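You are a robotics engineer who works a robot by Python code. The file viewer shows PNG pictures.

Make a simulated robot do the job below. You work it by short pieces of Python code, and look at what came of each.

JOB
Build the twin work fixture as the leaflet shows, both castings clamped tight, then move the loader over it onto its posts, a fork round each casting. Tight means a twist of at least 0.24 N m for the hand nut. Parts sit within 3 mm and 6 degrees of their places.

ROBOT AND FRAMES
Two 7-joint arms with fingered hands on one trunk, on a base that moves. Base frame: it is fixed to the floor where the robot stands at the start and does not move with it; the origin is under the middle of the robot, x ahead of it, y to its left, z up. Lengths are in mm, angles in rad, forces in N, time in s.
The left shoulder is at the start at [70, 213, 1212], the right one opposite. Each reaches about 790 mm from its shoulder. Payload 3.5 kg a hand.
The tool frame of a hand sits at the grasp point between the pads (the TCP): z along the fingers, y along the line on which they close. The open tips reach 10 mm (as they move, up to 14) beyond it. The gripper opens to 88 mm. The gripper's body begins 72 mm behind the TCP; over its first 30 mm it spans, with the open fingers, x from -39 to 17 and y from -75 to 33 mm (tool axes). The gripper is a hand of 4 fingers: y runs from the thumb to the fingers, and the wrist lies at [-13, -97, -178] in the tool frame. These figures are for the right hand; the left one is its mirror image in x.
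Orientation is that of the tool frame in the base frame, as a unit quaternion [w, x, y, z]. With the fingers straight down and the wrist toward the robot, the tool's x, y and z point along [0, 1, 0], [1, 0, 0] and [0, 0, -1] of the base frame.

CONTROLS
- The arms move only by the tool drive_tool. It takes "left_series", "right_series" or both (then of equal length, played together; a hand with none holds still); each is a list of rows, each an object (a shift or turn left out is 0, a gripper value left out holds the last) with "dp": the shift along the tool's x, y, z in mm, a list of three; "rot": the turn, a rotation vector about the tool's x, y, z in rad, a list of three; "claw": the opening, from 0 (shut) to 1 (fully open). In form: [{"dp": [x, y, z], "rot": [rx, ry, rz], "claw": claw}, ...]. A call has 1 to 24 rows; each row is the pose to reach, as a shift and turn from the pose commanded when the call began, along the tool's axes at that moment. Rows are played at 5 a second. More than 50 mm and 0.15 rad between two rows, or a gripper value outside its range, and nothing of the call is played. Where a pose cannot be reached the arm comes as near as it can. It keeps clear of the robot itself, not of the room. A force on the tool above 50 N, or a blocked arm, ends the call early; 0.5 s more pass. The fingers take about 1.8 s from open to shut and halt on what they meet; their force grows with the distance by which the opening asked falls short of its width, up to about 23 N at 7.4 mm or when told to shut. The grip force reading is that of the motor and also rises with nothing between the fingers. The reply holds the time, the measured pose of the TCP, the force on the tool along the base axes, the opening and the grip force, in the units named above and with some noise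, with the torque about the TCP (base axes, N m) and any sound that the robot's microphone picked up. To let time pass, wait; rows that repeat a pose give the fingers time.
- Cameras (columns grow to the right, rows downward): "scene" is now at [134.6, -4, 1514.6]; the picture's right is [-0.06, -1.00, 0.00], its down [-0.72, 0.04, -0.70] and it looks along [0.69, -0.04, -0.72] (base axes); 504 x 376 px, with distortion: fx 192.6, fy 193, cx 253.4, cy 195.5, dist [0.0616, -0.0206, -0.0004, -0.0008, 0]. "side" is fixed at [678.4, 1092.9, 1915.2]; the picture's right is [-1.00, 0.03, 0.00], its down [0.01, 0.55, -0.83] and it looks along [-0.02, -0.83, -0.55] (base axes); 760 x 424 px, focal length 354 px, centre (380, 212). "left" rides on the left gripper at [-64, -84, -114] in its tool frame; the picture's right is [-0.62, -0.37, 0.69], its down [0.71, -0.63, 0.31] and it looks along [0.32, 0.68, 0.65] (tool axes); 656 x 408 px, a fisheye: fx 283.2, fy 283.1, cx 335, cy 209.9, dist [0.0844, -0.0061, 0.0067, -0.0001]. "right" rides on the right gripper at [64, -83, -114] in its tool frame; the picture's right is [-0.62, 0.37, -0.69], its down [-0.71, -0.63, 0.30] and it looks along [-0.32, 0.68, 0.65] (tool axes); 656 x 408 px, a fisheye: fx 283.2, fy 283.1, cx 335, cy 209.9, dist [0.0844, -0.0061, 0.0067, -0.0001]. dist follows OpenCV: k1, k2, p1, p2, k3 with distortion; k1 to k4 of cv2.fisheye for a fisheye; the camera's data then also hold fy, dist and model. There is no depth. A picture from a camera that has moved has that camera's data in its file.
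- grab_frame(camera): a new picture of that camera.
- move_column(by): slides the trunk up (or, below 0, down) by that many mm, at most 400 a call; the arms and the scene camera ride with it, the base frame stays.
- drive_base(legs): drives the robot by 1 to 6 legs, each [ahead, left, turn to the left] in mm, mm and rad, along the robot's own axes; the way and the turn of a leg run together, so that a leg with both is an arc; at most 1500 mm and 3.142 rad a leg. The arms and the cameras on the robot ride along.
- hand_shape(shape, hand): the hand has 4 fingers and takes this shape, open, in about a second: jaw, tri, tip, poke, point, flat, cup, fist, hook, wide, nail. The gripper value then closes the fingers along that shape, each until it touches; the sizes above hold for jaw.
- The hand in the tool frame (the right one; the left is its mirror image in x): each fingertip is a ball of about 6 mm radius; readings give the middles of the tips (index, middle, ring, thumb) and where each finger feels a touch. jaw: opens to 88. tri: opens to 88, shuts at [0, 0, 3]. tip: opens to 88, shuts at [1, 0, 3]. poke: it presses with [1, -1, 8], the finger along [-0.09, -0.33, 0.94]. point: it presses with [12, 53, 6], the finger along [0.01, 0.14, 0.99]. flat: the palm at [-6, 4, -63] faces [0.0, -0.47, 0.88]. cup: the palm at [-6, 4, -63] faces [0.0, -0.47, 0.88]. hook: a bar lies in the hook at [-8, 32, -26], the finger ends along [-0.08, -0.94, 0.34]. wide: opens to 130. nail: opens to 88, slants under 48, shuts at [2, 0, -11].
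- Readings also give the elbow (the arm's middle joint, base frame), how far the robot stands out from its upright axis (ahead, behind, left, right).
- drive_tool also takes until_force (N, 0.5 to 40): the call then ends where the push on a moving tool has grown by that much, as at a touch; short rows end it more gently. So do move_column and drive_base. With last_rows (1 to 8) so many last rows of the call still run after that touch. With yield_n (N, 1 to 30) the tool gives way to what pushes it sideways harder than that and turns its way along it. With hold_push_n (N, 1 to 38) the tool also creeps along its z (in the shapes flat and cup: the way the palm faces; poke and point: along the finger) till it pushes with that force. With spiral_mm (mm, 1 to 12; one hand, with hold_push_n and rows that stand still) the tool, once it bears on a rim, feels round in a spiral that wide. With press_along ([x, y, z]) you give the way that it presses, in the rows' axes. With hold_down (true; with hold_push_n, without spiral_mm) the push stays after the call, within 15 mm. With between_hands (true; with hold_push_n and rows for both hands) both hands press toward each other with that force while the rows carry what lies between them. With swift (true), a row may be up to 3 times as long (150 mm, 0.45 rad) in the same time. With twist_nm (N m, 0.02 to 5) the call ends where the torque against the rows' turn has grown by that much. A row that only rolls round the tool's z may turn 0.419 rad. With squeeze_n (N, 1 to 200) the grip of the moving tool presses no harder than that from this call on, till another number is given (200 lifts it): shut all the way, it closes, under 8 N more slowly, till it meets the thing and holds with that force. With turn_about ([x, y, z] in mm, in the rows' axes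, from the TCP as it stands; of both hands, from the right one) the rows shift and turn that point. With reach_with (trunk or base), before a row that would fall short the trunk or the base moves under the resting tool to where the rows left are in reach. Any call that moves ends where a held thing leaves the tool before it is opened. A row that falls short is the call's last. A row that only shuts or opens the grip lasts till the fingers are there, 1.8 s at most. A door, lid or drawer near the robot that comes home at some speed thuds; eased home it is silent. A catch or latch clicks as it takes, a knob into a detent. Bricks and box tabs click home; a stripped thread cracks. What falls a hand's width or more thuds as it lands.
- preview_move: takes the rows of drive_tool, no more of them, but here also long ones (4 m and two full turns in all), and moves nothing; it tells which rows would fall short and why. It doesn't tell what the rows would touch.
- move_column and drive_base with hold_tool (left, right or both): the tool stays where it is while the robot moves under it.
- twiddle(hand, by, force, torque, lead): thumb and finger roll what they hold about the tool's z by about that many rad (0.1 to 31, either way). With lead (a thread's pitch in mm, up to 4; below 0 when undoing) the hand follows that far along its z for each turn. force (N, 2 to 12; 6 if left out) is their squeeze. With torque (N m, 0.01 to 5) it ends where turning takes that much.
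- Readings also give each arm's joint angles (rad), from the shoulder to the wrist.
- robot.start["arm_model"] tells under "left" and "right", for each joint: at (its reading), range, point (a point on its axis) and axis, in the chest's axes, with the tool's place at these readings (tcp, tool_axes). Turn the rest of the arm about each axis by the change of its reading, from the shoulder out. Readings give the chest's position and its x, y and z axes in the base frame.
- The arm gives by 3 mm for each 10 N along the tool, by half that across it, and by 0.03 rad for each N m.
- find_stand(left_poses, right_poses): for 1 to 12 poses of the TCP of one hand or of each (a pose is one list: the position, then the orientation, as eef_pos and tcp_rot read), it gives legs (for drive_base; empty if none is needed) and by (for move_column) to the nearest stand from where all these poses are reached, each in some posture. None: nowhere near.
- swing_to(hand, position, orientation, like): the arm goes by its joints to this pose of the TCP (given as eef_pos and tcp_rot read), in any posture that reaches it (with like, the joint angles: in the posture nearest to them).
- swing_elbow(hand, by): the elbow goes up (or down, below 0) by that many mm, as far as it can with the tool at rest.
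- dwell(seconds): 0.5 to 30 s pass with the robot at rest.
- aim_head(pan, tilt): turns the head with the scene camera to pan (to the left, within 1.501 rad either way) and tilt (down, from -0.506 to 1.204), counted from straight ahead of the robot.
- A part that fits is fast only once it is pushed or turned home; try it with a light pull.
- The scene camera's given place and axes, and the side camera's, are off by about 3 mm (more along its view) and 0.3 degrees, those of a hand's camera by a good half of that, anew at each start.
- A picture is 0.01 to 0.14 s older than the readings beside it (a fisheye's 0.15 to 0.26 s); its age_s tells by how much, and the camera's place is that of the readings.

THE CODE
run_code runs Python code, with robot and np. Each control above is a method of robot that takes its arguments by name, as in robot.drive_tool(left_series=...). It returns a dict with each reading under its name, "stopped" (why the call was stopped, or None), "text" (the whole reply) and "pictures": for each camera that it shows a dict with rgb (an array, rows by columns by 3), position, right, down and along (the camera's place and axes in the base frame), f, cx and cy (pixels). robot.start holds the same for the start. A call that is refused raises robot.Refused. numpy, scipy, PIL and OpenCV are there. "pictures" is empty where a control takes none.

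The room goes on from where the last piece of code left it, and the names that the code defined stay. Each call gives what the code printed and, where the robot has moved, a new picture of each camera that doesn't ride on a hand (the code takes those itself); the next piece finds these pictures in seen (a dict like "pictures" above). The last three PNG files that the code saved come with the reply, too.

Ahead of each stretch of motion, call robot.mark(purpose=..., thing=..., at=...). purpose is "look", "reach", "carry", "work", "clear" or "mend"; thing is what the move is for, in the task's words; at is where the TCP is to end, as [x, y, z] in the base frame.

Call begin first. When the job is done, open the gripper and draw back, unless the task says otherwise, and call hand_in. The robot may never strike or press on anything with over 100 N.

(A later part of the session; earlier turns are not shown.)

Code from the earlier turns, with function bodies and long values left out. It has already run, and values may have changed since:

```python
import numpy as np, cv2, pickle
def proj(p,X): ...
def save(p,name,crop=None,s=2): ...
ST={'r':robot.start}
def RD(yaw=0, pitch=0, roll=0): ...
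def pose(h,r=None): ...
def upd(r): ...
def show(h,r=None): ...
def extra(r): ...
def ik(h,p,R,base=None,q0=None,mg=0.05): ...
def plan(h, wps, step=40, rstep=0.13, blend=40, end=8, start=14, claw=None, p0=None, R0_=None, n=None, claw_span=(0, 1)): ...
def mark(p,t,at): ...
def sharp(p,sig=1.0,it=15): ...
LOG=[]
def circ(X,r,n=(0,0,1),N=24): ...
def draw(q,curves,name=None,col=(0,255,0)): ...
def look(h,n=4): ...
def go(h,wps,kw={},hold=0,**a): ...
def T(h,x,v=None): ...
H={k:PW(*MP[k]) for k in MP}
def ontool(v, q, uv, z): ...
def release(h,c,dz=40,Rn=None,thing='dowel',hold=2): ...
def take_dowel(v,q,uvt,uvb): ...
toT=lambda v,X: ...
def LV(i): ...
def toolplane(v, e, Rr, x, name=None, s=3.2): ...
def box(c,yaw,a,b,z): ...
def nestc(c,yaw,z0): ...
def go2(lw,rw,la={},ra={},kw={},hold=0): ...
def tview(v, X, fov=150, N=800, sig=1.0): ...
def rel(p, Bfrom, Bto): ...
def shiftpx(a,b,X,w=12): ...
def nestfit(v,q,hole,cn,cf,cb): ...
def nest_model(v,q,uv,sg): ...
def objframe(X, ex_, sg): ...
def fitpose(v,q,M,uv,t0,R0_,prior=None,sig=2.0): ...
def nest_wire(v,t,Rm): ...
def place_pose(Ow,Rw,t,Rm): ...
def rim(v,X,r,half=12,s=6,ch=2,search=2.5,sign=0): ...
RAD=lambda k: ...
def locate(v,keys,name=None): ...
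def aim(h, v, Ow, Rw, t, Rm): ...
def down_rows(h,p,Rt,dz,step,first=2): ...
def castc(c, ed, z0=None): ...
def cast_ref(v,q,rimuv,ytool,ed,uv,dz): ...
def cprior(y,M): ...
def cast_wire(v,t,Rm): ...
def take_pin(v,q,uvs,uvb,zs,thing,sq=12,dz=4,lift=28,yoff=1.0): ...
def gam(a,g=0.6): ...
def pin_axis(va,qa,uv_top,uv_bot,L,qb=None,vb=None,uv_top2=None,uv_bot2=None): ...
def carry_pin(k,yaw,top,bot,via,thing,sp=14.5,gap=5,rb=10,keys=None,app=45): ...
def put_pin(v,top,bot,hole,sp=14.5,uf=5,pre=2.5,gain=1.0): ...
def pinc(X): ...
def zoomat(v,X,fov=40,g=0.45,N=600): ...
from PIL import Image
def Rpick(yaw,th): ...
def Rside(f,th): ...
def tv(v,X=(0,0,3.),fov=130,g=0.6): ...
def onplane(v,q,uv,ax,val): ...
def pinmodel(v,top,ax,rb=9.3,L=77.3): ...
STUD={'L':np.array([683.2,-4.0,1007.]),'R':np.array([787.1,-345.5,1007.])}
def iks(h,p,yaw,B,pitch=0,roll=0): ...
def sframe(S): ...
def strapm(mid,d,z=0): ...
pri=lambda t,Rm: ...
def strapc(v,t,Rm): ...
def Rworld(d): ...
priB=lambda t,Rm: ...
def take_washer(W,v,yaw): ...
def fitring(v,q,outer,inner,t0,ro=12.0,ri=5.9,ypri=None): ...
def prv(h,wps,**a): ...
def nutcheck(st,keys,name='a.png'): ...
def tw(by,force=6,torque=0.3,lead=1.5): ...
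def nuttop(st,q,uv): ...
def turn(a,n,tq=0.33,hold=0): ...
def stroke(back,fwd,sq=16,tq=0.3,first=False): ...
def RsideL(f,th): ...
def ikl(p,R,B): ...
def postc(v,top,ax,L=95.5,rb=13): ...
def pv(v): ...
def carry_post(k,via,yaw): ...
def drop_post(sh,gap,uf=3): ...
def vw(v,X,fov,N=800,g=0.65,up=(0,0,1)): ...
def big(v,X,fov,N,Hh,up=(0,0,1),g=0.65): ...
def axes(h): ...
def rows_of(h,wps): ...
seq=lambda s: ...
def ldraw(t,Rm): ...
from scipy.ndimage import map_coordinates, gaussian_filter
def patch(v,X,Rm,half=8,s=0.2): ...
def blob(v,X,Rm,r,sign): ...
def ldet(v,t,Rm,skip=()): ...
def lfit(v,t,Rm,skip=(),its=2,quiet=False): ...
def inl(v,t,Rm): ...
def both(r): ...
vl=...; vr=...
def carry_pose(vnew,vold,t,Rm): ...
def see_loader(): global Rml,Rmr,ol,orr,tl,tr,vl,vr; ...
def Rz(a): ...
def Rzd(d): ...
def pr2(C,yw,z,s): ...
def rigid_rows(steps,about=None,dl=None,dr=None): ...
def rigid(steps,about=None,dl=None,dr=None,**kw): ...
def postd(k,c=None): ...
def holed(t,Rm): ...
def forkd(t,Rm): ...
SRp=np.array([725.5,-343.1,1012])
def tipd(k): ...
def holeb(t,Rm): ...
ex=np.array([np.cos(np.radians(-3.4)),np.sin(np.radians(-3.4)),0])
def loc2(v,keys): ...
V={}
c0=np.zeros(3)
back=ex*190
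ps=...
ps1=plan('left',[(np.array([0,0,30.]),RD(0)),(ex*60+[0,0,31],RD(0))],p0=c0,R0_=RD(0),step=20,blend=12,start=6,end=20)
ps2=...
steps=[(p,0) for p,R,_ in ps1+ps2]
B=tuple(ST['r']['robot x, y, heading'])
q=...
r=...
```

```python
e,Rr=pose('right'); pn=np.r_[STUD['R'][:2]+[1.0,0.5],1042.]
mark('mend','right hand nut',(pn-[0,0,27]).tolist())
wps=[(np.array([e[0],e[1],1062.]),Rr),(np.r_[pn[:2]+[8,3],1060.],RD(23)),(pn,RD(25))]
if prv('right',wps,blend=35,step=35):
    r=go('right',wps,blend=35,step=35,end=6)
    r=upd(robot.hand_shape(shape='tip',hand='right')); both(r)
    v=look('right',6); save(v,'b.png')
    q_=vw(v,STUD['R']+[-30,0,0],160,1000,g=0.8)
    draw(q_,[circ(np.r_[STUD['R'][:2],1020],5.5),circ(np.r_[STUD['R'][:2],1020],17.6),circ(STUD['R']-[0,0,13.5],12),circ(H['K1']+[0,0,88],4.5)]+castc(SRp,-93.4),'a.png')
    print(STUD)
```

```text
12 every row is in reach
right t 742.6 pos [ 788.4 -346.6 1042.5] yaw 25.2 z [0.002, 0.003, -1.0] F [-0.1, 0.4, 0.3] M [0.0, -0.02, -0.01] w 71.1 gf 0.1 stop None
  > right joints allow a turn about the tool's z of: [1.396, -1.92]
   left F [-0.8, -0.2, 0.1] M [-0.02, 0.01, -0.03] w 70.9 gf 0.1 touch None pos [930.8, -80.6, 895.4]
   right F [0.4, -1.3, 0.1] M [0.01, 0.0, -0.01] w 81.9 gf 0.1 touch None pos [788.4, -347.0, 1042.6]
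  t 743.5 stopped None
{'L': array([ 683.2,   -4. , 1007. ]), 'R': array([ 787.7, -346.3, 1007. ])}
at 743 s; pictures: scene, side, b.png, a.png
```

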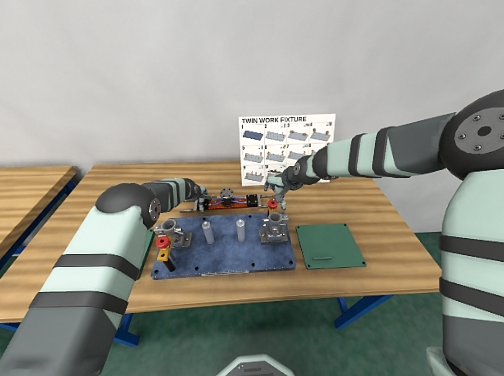

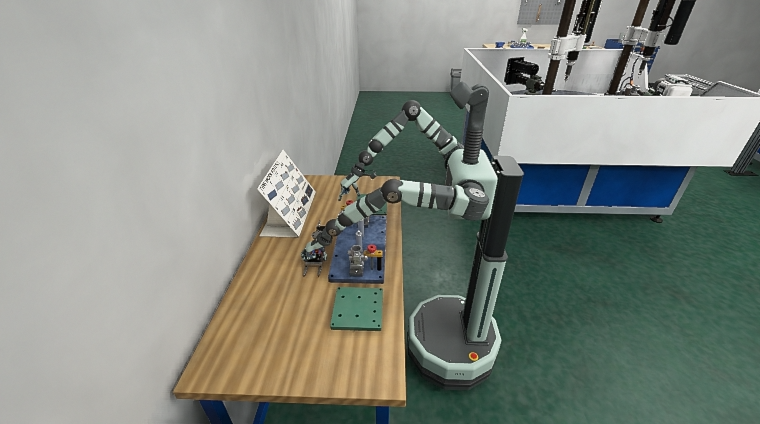

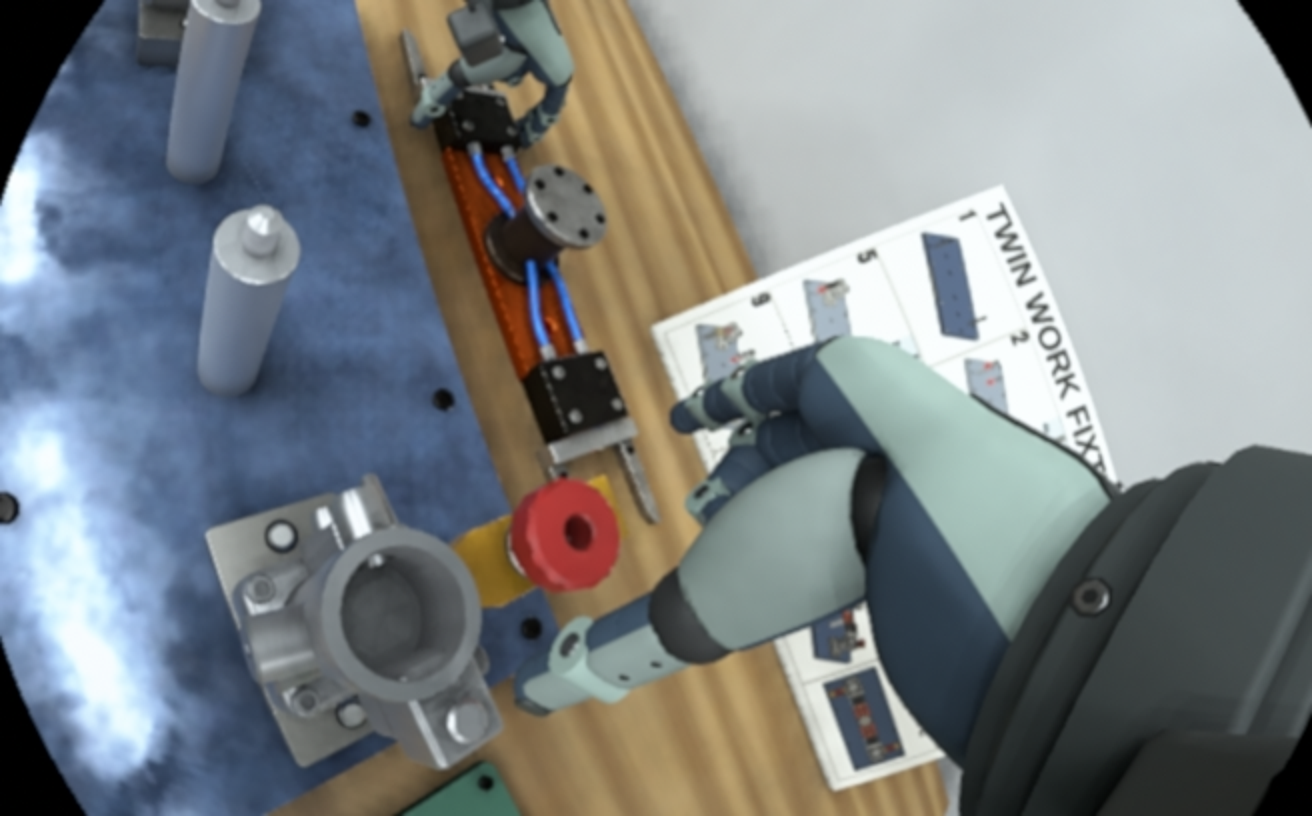

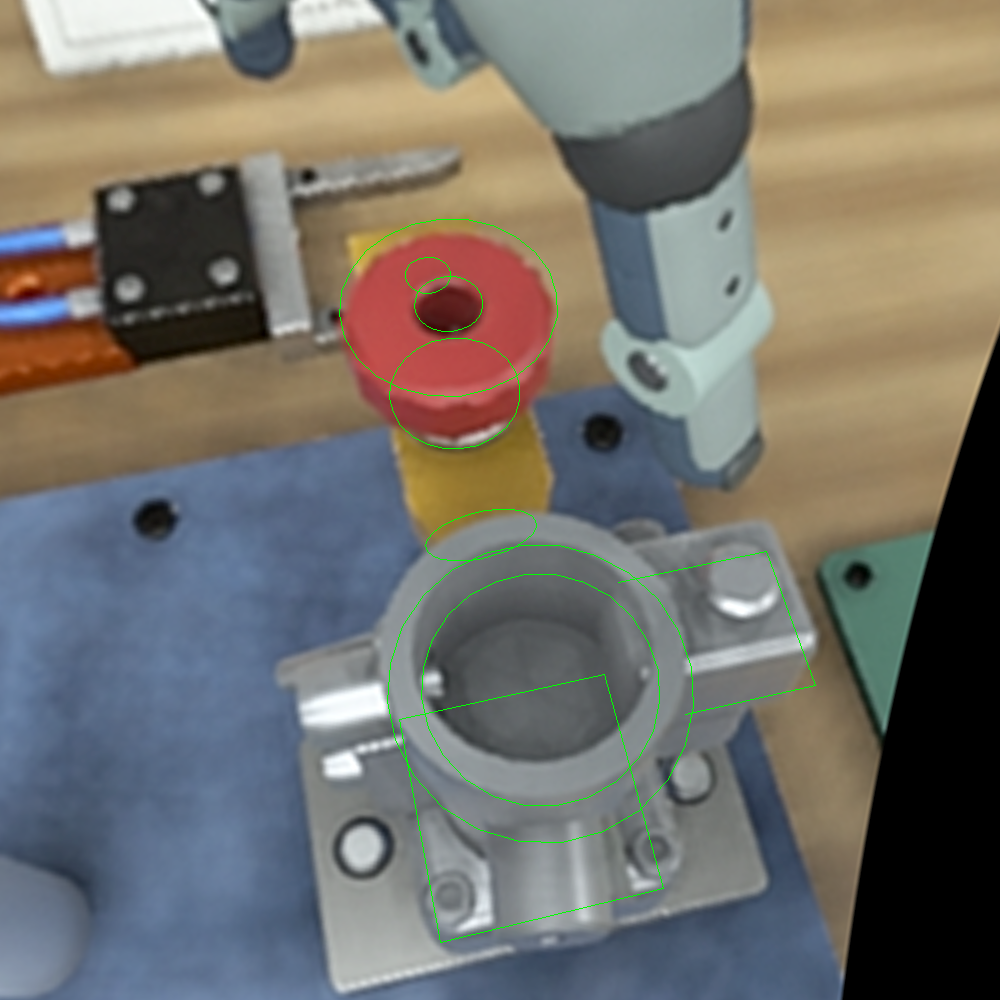

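```python
v_=loc2(v,'B1 B2 B3 F2'); print(v_['eef']-v['eef'])
def rimfit(v,X0,r=21.8,ri=16.6,arcs=None,name=None):
    # centre of the barrel's bore edge and outer edge on the plane z of X0, by gradient search
    img=gaussian_filter((v['f32'] if 'f32' in v else v['rgb'].astype(float)).mean(2),0.5)
    an=np.radians(np.arange(0,360,4)); U=np.c_[np.cos(an),np.sin(an),0*an]
    def S(P): uv=proj(v,P); return map_coordinates(img,[uv[:,1],uv[:,0]],order=1,mode='nearest')
    best=None
    for dx in np.arange(-3,9,0.25):
        for dy in np.arange(-3,3.1,0.25):
            c=X0+[dx,dy,0]; s=0
            for rr in (r,ri): s+=np.sqrt(np.abs(S(c+U*(rr+0.5))-S(c+U*(rr-0.5)))).sum()
            if best is None or s>best[0]: best=(s,c)
    print('rim offset',(best[1]-X0).round(2)); return best[1]
for z in (1010,1011,1012): c=rimfit(v_,np.r_[SRp[:2],z])
c=rimfit(V[141],np.r_[SRp[:2],1011]); c=rimfit(V[178],np.r_[SRp[:2],1011]); c=rimfit(v_,np.r_[SRp[:2],1011])
q_=vw(v_,STUD['R']+[-20,0,5],110,1000,g=0.8)
draw(q_,[circ(np.r_[STUD['R'][:2],1019.5],5.5),circ(np.r_[STUD['R'][:2],1018],17.6),circ(np.r_[STUD['R'][:2],1009],17.6),circ(c,21.8),circ(c,16.6)],'a.png')
vR_tilt=v_
```

```text
locate [-0.15 -0.54  1.34  0.14  0.02 -1.22] res mm [('B1', [-0.2, -0.1]), ('B2', [0.1, 0.3]), ('B3', [-0.0, -0.0]), ('F2', [0.1, -0.1])]
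locate [-0.03 -0.07  0.1   0.2   0.09 -0.29] res mm [('B1', [-0.1, -0.1]), ('B2', [0.1, 0.3]), ('B3', [-0.0, -0.1]), ('F2', [0.0, -0.0])]
[-0.22 -0.73  1.42]
rim offset [ 6.5  -1.25  0.  ]
rim offset [ 6.25 -1.25  0.  ]
rim offset [ 6.   -1.25  0.  ]
rim offset [-1.25  0.75  0.  ]
rim offset [7.25 0.5  0.  ]
rim offset [ 6.25 -1.25  0.  ]
at 743 s; pictures: a.png
```

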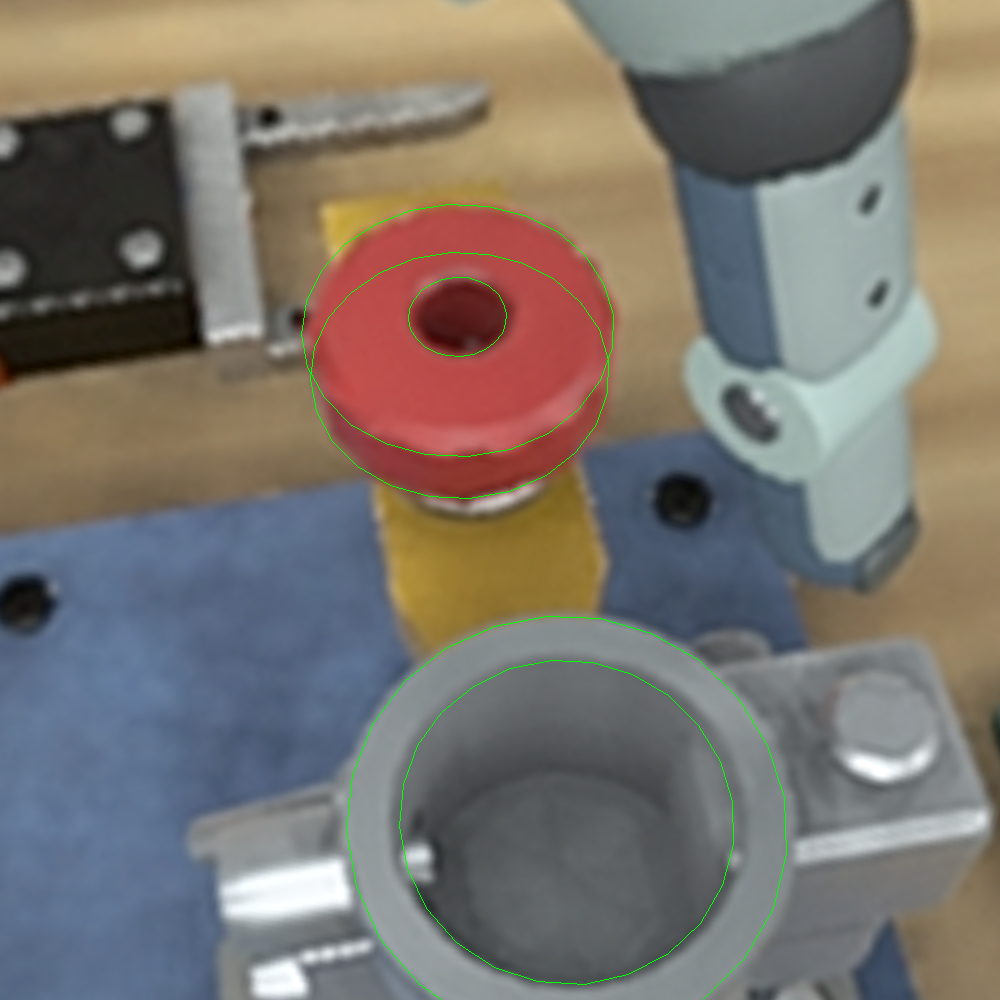

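```python
e,Rr=pose('right'); NC=np.r_[STUD['R'][:2]+[0.0,-0.15],1016.0]
p=e+(NC-Rr@np.array([0,-0.8,0])-v_['eef'])
mark('mend','right hand nut',p.tolist())
r=go('right',[(p,Rr)],step=5,start=3,end=3,hold=2,claw=44/88,kw=dict(until_force=4))
v=look('right',6); v_=loc2(v,'B2 B3'); print(v_['eef'],r['right_fingertips'])
q=tv(v,(0,0,0),90,0.8); draw(q,[circ(T('',np.array([0,-0.8,-3.5]),v),5.5),circ(T('',np.array([0,-0.8,-2]),v),17.6),circ(T('',np.array([0,-0.8,7]),v),17.6)],'a.png'); save(v,'b.png')
```

```text
right t 745.2 pos [ 788.3 -344.1 1014.3] yaw 25.2 z [0.002, 0.003, -1.0] F [-0.8, 0.7, 0.0] M [0.01, -0.03, -0.01] w 43.1 gf 0.0 stop None
  > right joints allow a turn about the tool's z of: [1.571, -1.92]
locate [ 0.14 -1.02  1.04 -0.73 -0.39 -0.08] res mm [('B2', [0.1, -0.1]), ('B3', [-0.1, 0.2])]
locate [-0.11 -0.01  0.25 -0.14 -0.02  0.2 ] res mm [('B2', [0.1, -0.1]), ('B3', [-0.1, 0.1])]
[ 788.38 -345.21 1015.65] [[0.2, 27.9, 2.8], [-7.2, -3.2, -38.3], [-20.3, -5.3, -45.9], [0.3, -28.2, 2.6]]
at 745 s; pictures: scene, side, a.png, b.png
```

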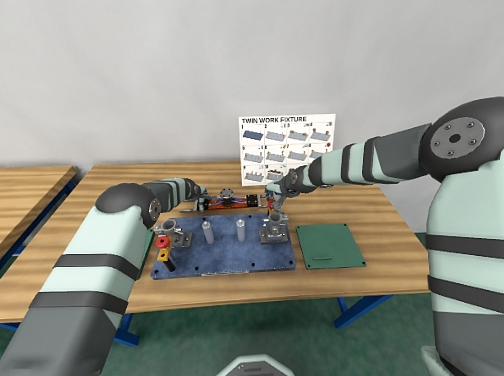

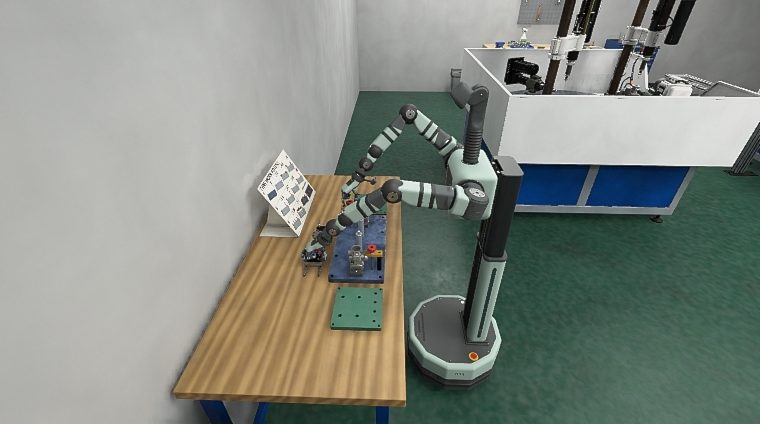

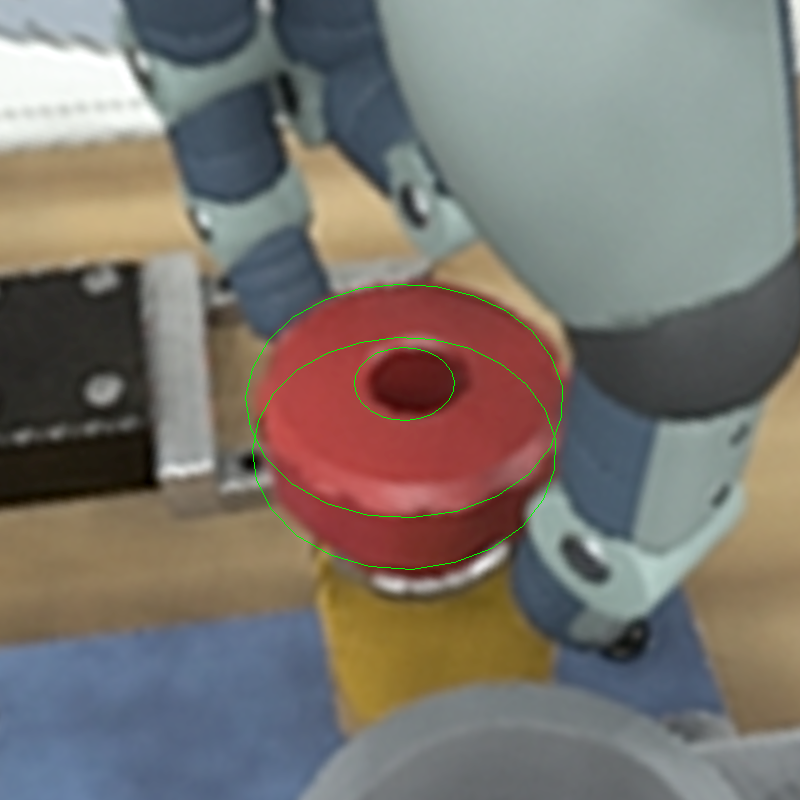

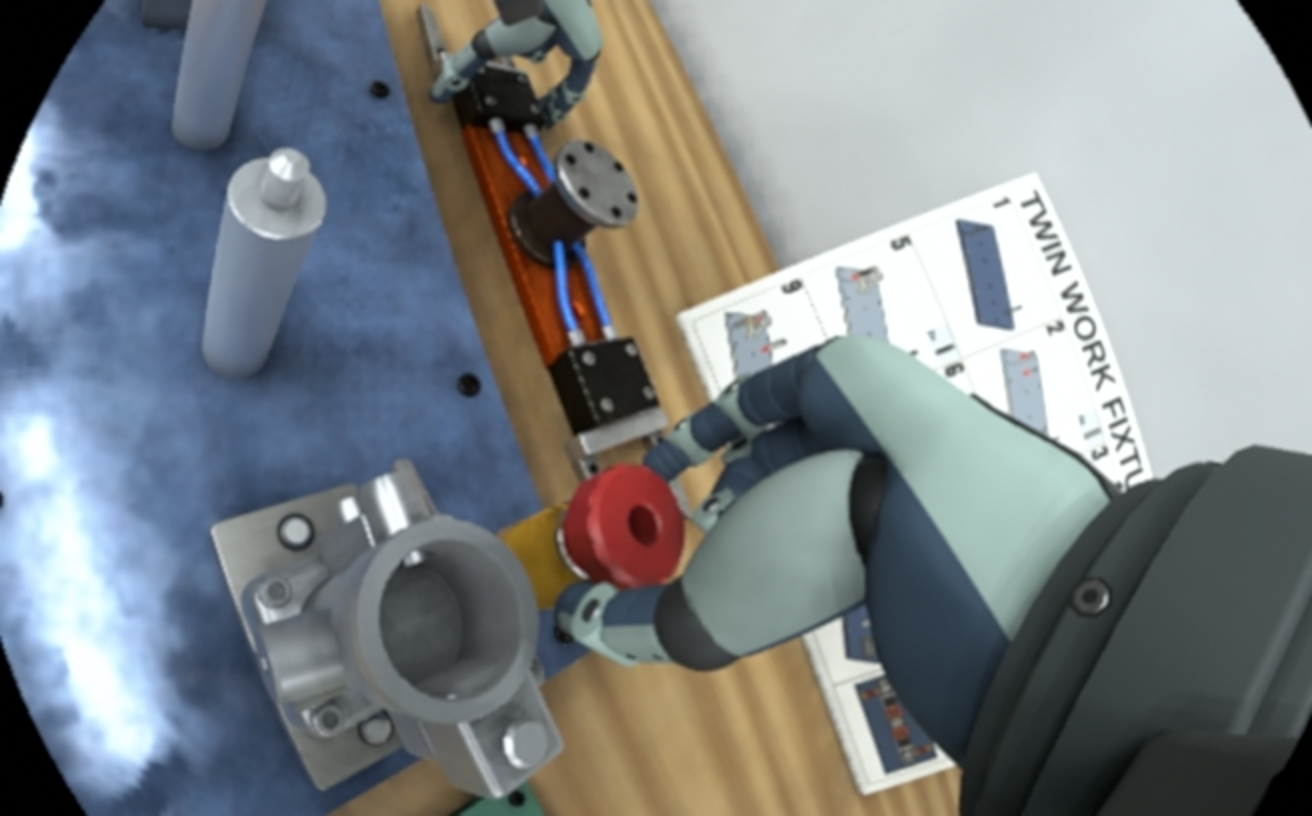

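```python
r=upd(robot.drive_tool(right_series=[{'dp':[-1.0,-0.9,0],'claw':0.45},{'dp':[-1.0,-0.9,0],'claw':0.0}],squeeze_n=18)); show('right'); extra(r)
def rimnow(keys='B2 B3',name='a.png',n=4):
    global v,v_
    v=look('right',n); v_=loc2(v,keys); c=rimfit(v_,np.r_[SRp[:2],1011])
    q_=vw(v_,STUD['R']+[-32,0,-10],150,1000,g=0.8)
    draw(q_,[circ(np.r_[STUD['R'][:2],1019.5],5.5),circ(np.r_[SRp[:2],1011],21.8),circ(c,16.6)],name); print('tcp',v_['eef'].round(1))
r=turn(-0.8,5,tq=None); print(r['right_fingertips'])
rimnow()
```

```text
right t 746.9 pos [ 789.3 -345.7 1015.2] yaw 25.2 z [0.002, 0.003, -1.0] F [0.1, 1.3, -0.5] M [0.03, -0.03, 0.0] w 25.5 gf 17.8 stop None
  > right_touch: [[-1.7, 17.4, 3.0], -, -, [0.7, -15.4, 2.8]]
  > right joints allow a turn about the tool's z of: [1.571, -1.92]
right t 748.4 pos [ 793.  -347.4 1015. ] yaw 70.7 z [0.007, 0.007, -1.0] F [10.4, -1.3, 0.2] M [0.0, 0.0, -0.27] w 24.2 gf 18.3 stop None
  > right_touch: [[-0.1, 17.5, 3.7], -, -, [0.9, -13.4, 2.0]]
  > right joints allow a turn about the tool's z of: [2.269, -1.047]
[[-0.8, 19.9, 3.4], [-6.8, -2.2, -48.7], [-21.5, -4.3, -55.2], [0.5, -18.0, 1.6]]
locate [-0.34 -1.97 -0.46 -0.19  0.32 -2.  ] res mm [('B2', [-1.0, -0.3]), ('B3', [0.8, 0.2])]
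locate [-0.22 -0.07 -0.09  0.5   0.13 -1.22] res mm [('B2', [-1.1, -0.4]), ('B3', [0.5, 0.1])]
rim offset [ 6.75 -1.25  0.  ]
tcp [ 792.6 -349.7 1014.4]
at 748 s; pictures: scene, side, a.png
```

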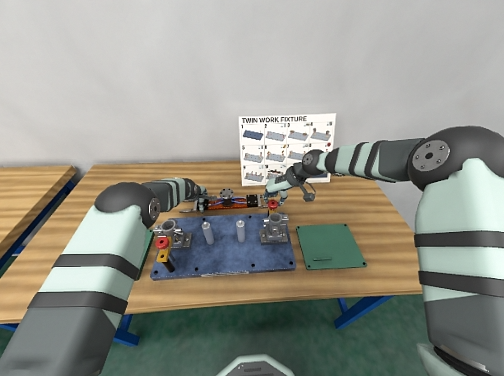

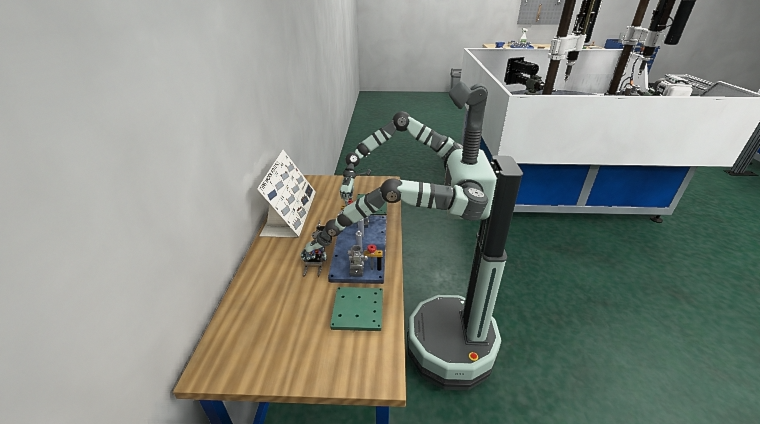

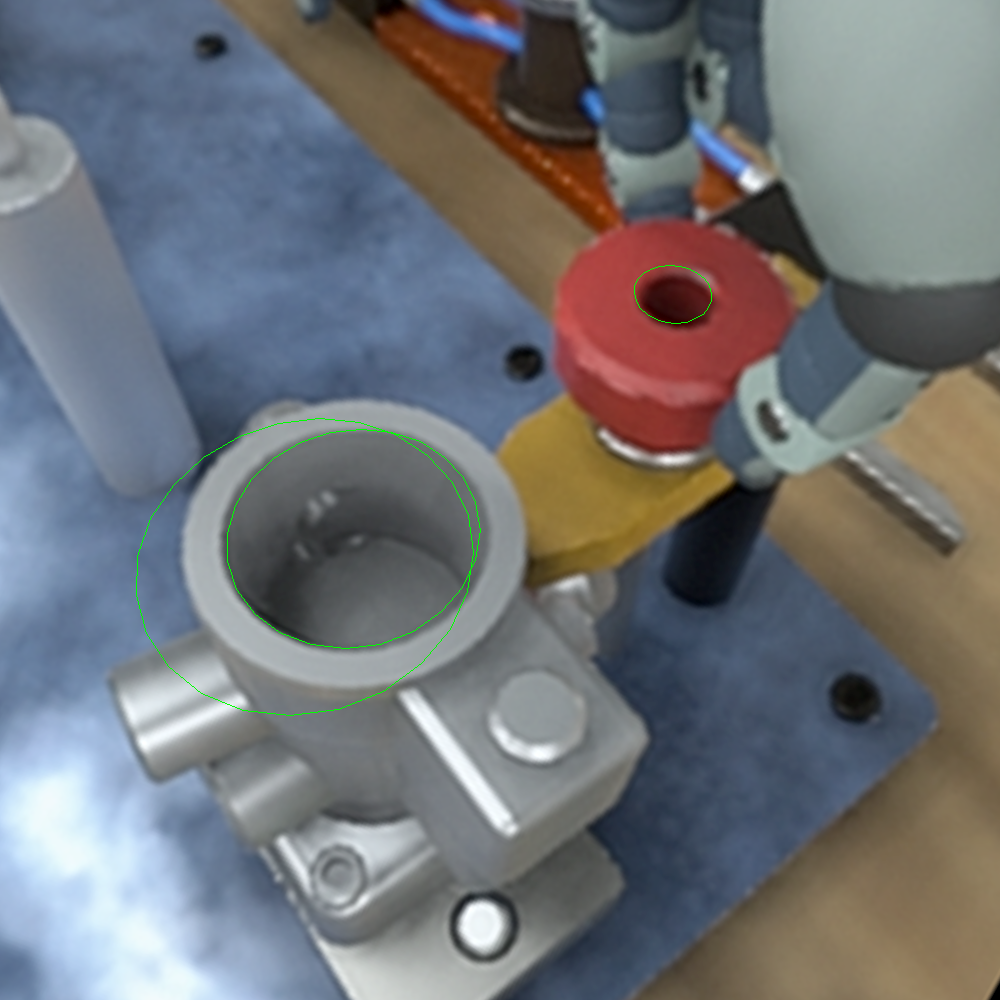

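```python
def unwrap(v,c,z0=1006,z1=1020,r=17.6):
    w=sharp(v,0.7,10); img=w['rgb'].astype(float)
    an=np.radians(np.arange(90,330,0.2))
    prof=[(rr,1019.3) for rr in np.arange(3,16.5,0.1)]+[(16.5+1.1*t,1019.3-1.1*t) for t in np.arange(0,1,0.07)]+[(r,z) for z in np.arange(1018.2,1006,-0.1)]
    P=np.array([[[c[0]+rr*np.cos(a),c[1]+rr*np.sin(a),z] for a in an] for rr,z in prof])
    uv=proj(v,P.reshape(-1,3))
    o=np.stack([map_coordinates(img[...,k],[uv[:,1],uv[:,0]],order=3).reshape(P.shape[:2]) for k in range(3)],-1)
    g=o[...,1]*0.5+o[...,0]*0.5; lo,hi=np.percentile(g[60:],[2,98]); g=np.clip((g-lo)/(hi-lo),0,1)*255
    return np.repeat(g[...,None],3,2).astype(np.uint8)
n=len(LOG); print([(i,LOG[i][0],LV(i)['eef'].round(1).tolist()) for i in range(n-5,n)])
va=loc2(LV(n-2),'B2 B3'); vb=v_
Image.fromarray(np.vstack([unwrap(vR_tilt,STUD['R']),unwrap(va,STUD['R']),unwrap(vb,STUD['R']+[0.3,-0.5,0])])).resize((1800,1200)).save('a.png')
draw(tv(v,(0,0,0),70,0.7),[circ(T('',np.array([0,-0.8,-4.5]),v),5.5)],'b.png')
```

```text
[(195, 'left', [930.4, -79.2, 899.8]), (196, 'right', [920.7, -287.5, 895.9]), (197, 'right', [788.4, -347.0, 1042.6]), (198, 'right', [788.3, -344.1, 1014.3]), (199, 'right', [793.0, -347.4, 1015.0])]
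locate [ 0.14 -1.02  1.04 -0.73 -0.39 -0.08] res mm [('B2', [0.1, -0.1]), ('B3', [-0.1, 0.2])]
locate [-0.11 -0.01  0.25 -0.14 -0.02  0.2 ] res mm [('B2', [0.1, -0.1]), ('B3', [-0.1, 0.1])]
at 748 s; pictures: a.png, b.png
```

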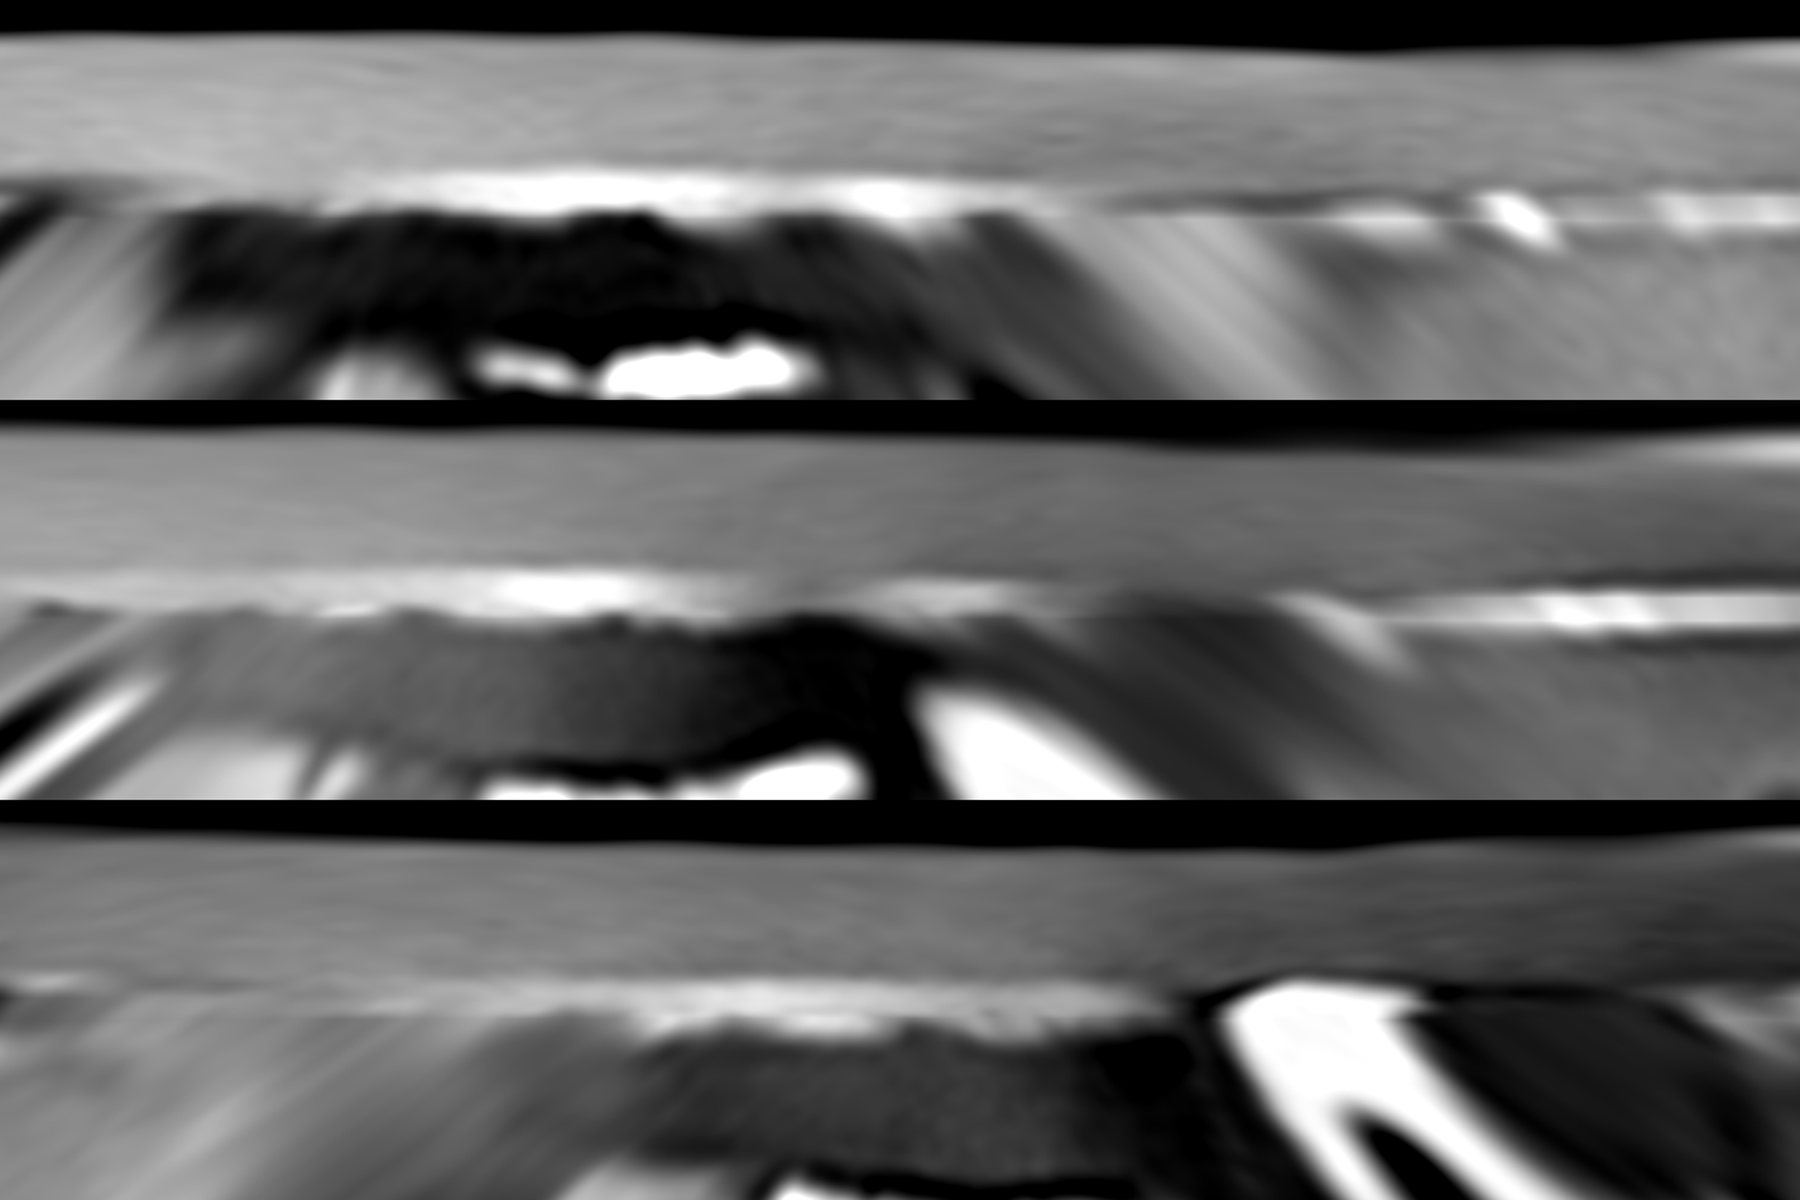

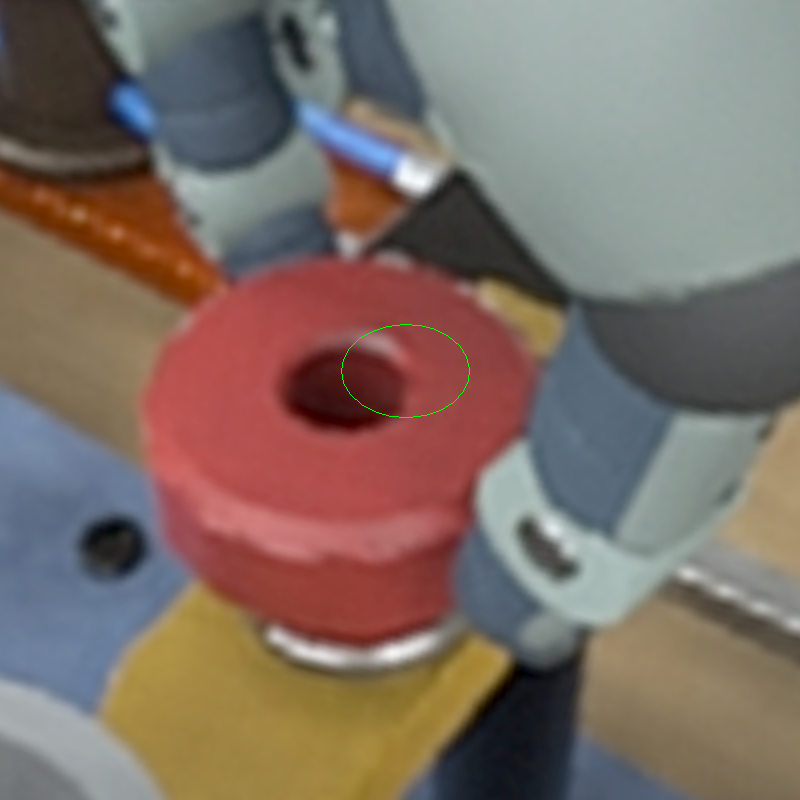

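```python
r=upd(robot.drive_tool(right_series=[{'claw':45/88},{'claw':45/88}])); show('right'); extra(r)
def nutin(v,show_=None,z=1019.3):
    # nut axis in the tool frame from the dark bore in its top
    zt=z+(v['eef'][2]-v_['eef'][2]) if False else z
    img=(v['f32'] if 'f32' in v else v['rgb'].astype(float))[...,0]
    an=np.radians(np.arange(0,360,6)); U=np.c_[np.cos(an),np.sin(an),0*an]
    def S(P): uv=proj(v,P); return map_coordinates(img,[uv[:,1],uv[:,0]],order=1,mode='nearest')
    best=None
    for dx in np.arange(-5,5.1,0.2):
        for dy in np.arange(-5,5.1,0.2):
            c=np.r_[STUD['R'][:2]+[dx,dy],zt]; s=(S(c+U*5.6)-S(c+U*3.9)).sum()
            if best is None or s>best[0]: best=(s,c)
    return best[1]
v=look('right',4); v_=loc2(v,'B2 B3 F2'); c=nutin(v_); print(c,'tcp',v_['eef'].round(1),'nut in tool',toT(v_,c).round(2))
for w in (va,vb,vR_tilt): c=nutin(w); print(c,'tcp',w['eef'].round(1),'nut in tool',toT(w,c).round(2))
draw(tv(v,(0,0,0),70,0.7),[circ(T('',np.array([0,-0.8,-4.5]),v),5.5)],'b.png')
```

```text
right t 751.2 pos [ 792.5 -347.8 1015.5] yaw 70.3 z [0.014, 0.008, -1.0] F [-0.5, -0.9, -0.6] M [0.03, -0.01, 0.02] w 45.6 gf 0.1 stop None
  > right joints allow a turn about the tool's z of: [2.269, -1.047]
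locate [-1.6  -1.25  0.56 -0.32  0.65  0.42] res mm [('B2', [-0.3, 0.2]), ('B3', [0.0, -0.1]), ('F2', [0.3, 0.1])]
locate [-0.06 -0.1   0.15  0.04  0.02  0.21] res mm [('B2', [-0.3, 0.2]), ('B3', [0.0, -0.2]), ('F2', [0.1, 0.1])]
[ 787.3 -346.1 1019.3] tcp [ 790.7 -349.1 1016.1] nut in tool [ 4.22  1.73 -3.18]
[ 787.5 -346.5 1019.3] tcp [ 788.4 -345.2 1015.7] nut in tool [-0.79 -1.33 -3.65]
[ 787.1 -347.5 1019.3] tcp [ 792.6 -349.7 1014.4] nut in tool [ 5.87  0.27 -4.9 ]
[ 787.7 -346.7 1019.3] tcp [ 788.2 -347.7 1044. ] nut in tool [ 1.09 -0.05 24.72]
at 751 s; pictures: scene, side, b.png
```

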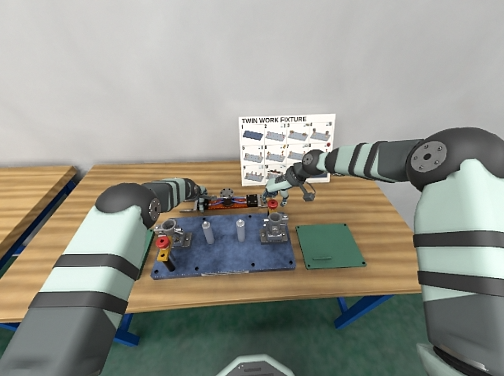

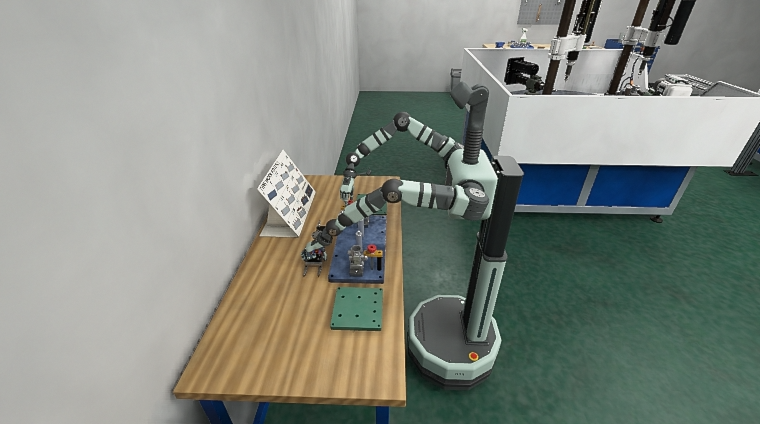

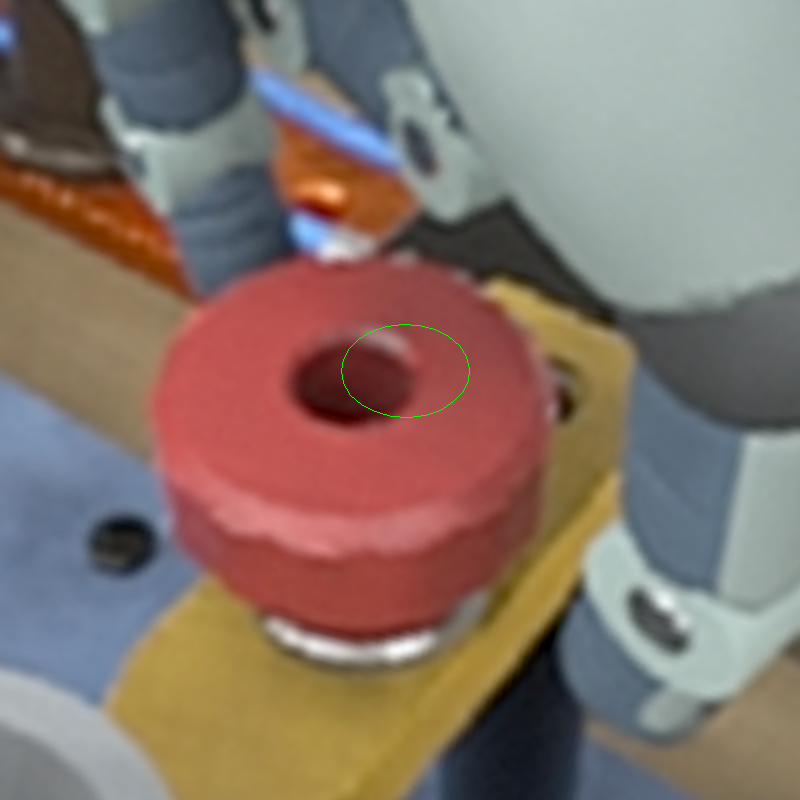

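```python
r=upd(robot.drive_tool(right_series=[{'dp':[4.2,2.2,0.2],'claw':0.48},{'dp':[4.2,2.2,0.2],'claw':0.45},{'dp':[4.2,2.2,0.2],'claw':0.0}],squeeze_n=17)); show('right'); extra(r)
v=look('right',3); v_=loc2(v,'B2 B3 F2'); c=nutin(v_); print('nut in tool',toT(v_,c).round(2))
r=turn(-0.85,5,tq=None); print(r['right_fingertips'])
rimnow('B3 F2 F3'); c=nutin(v_); print('nut in tool',toT(v_,c).round(2))
```

```text
right t 753.1 pos [ 786.6 -345.4 1015.1] yaw 70.8 z [0.002, 0.002, -1.0] F [1.2, 0.0, -0.3] M [0.02, 0.0, -0.04] w 29.2 gf 16.8 stop None
  > right_touch: [[1.7, 15.8, 3.4], -, -, [2.1, -16.3, 2.1]]
  > right joints allow a turn about the tool's z of: [2.269, -1.222]
locate [-3.51  0.62  0.22  0.5   0.83  0.93] res mm [('B2', [-0.2, 0.2]), ('B3', [0.1, -0.3]), ('F2', [0.2, 0.1])]
locate [-0.02 -0.01  0.04  0.05 -0.02  0.31] res mm [('B2', [-0.3, 0.3]), ('B3', [0.0, -0.2]), ('F2', [0.1, 0.1])]
nut in tool [-4.71 -0.14 -3.97]
right t 754.6 pos [ 781.5 -346.2 1012.6] yaw 119.8 z [-0.001, 0.004, -1.0] F [-10.6, -3.1, 0.4] M [0.0, 0.04, -0.13] w 23.9 gf 16.5 stop None
  > right_touch: [[-0.5, 12.5, 2.7], -, -, [5.4, -13.0, 0.5]]
  > right joints allow a turn about the tool's z of: [2.967, -0.349]
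[[-0.6, 16.4, 2.0], [-7.5, -1.4, -48.8], [-21.3, -4.1, -54.8], [8.1, -14.6, 1.0]]
locate [-2.24 -0.7  -0.06  0.78  1.96 -1.17] res mm [('B3', [0.7, 1.3]), ('F2', [1.9, -1.9]), ('F3', [-0.6, 0.0])]
locate [-0.84 -1.07  2.09  0.12  2.02 -4.58] res mm [('B3', [0.1, 0.5]), ('F2', [0.1, -0.4]), ('F3', [0.1, -0.2])]
rim offset [6.  0.5 0. ]
tcp [ 778.6 -347.9 1014.7]
nut in tool [-7.77 -1.09 -4.65]
at 755 s; pictures: scene, side, a.png
```

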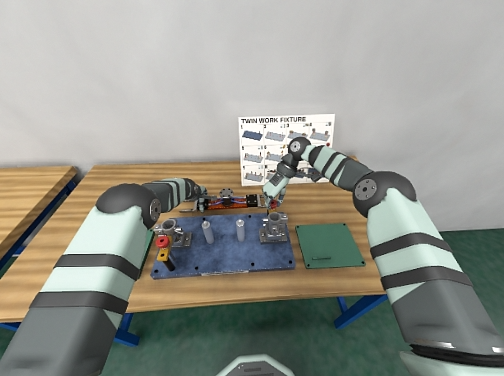

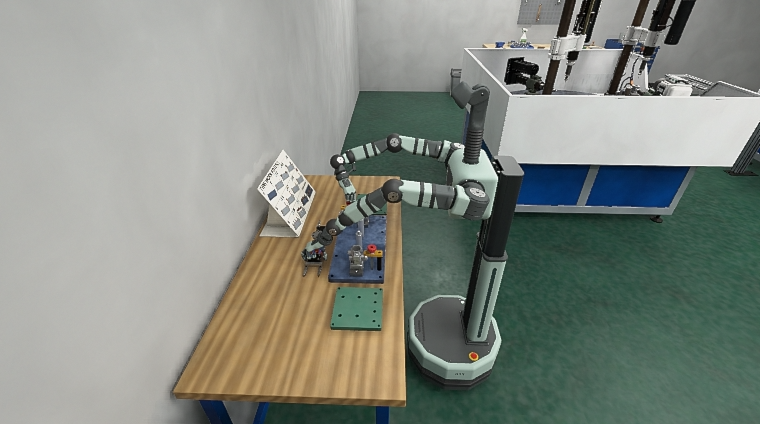

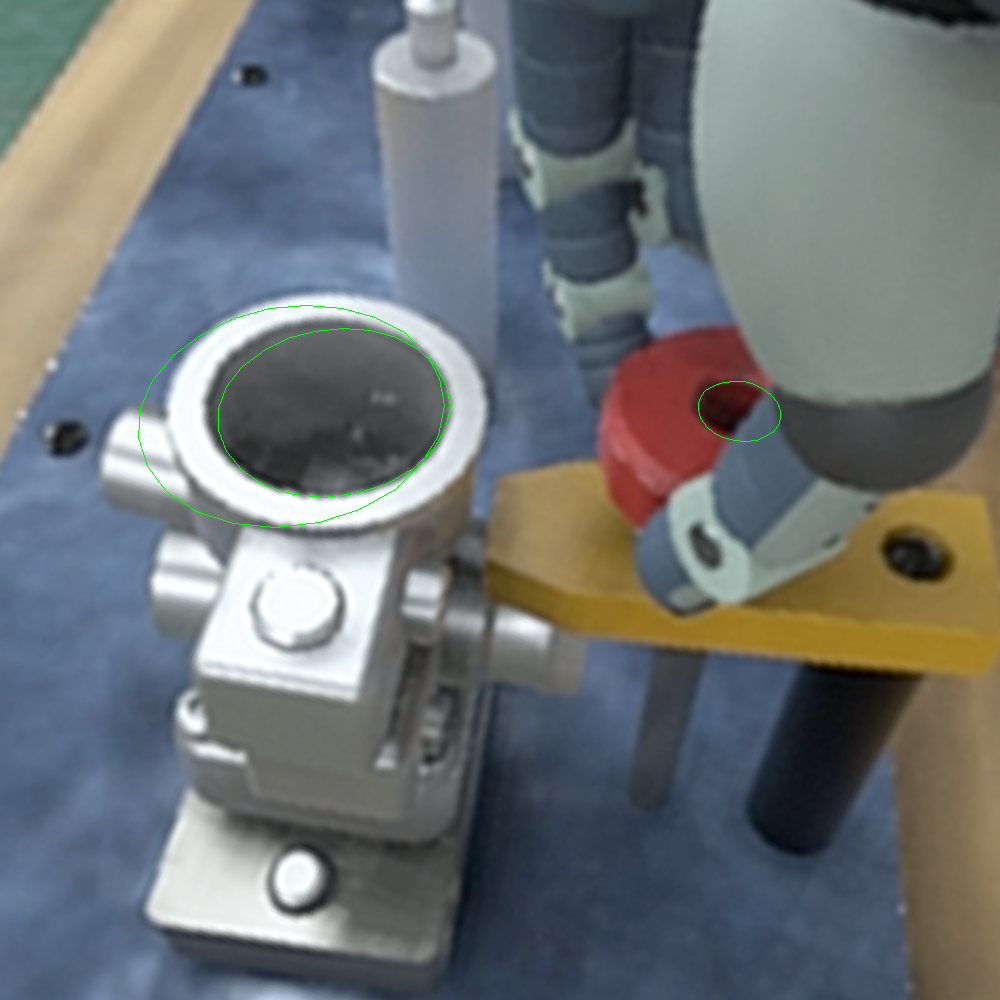

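```python
def swing(a,dbase,c_mid=52/88,c_end=45/88,dz=0):
    e,R=pose('right'); n=max(3,int(np.ceil(abs(a)/0.3))); d=R.T@np.array([dbase[0],dbase[1],dz])
    rows=[{'claw':c_mid}]+[{'dp':(d*min(1,(i+1)/2)).tolist(),'rot':[0,0,a*(i+1)/n],'claw':c_mid if i<n-2 else c_end} for i in range(n)]
    rows+=[dict(rows[-1])]*2
    r=upd(robot.drive_tool(right_series=rows)); show('right'); return r
def where(keys='B2 B3'):
    global v,v_
    v=look('right',4); v_=loc2(v,keys); c=nutin(v_); t=toT(v_,c); print('nut',c.round(1),'tcp',v_['eef'].round(1),'nut in tool',t.round(2)); rimfit(v_,np.r_[SRp[:2],1011]); return t
r=swing(1.63,(3.4,-3.0))
t=where()
draw(tv(v,(0,0,0),90,0.7),[circ(T('',np.array([0,-0.8,-3.5]),v),5.5)],'b.png')
```

```text
Traceback (most recent call last):
  File "code225", line 9, in <module>
    r=swing(1.63,(3.4,-3.0))
  File "code225", line 5, in swing
    r=upd(robot.drive_tool(right_series=rows)); show('right'); return r
          ~~~~~~~~~~~~~~~~^^^^^^^^^^^^^^^^^^^
Refused: row 2 steps farther than a row can; nothing moved
at 755 s; pictures: scene, side
```

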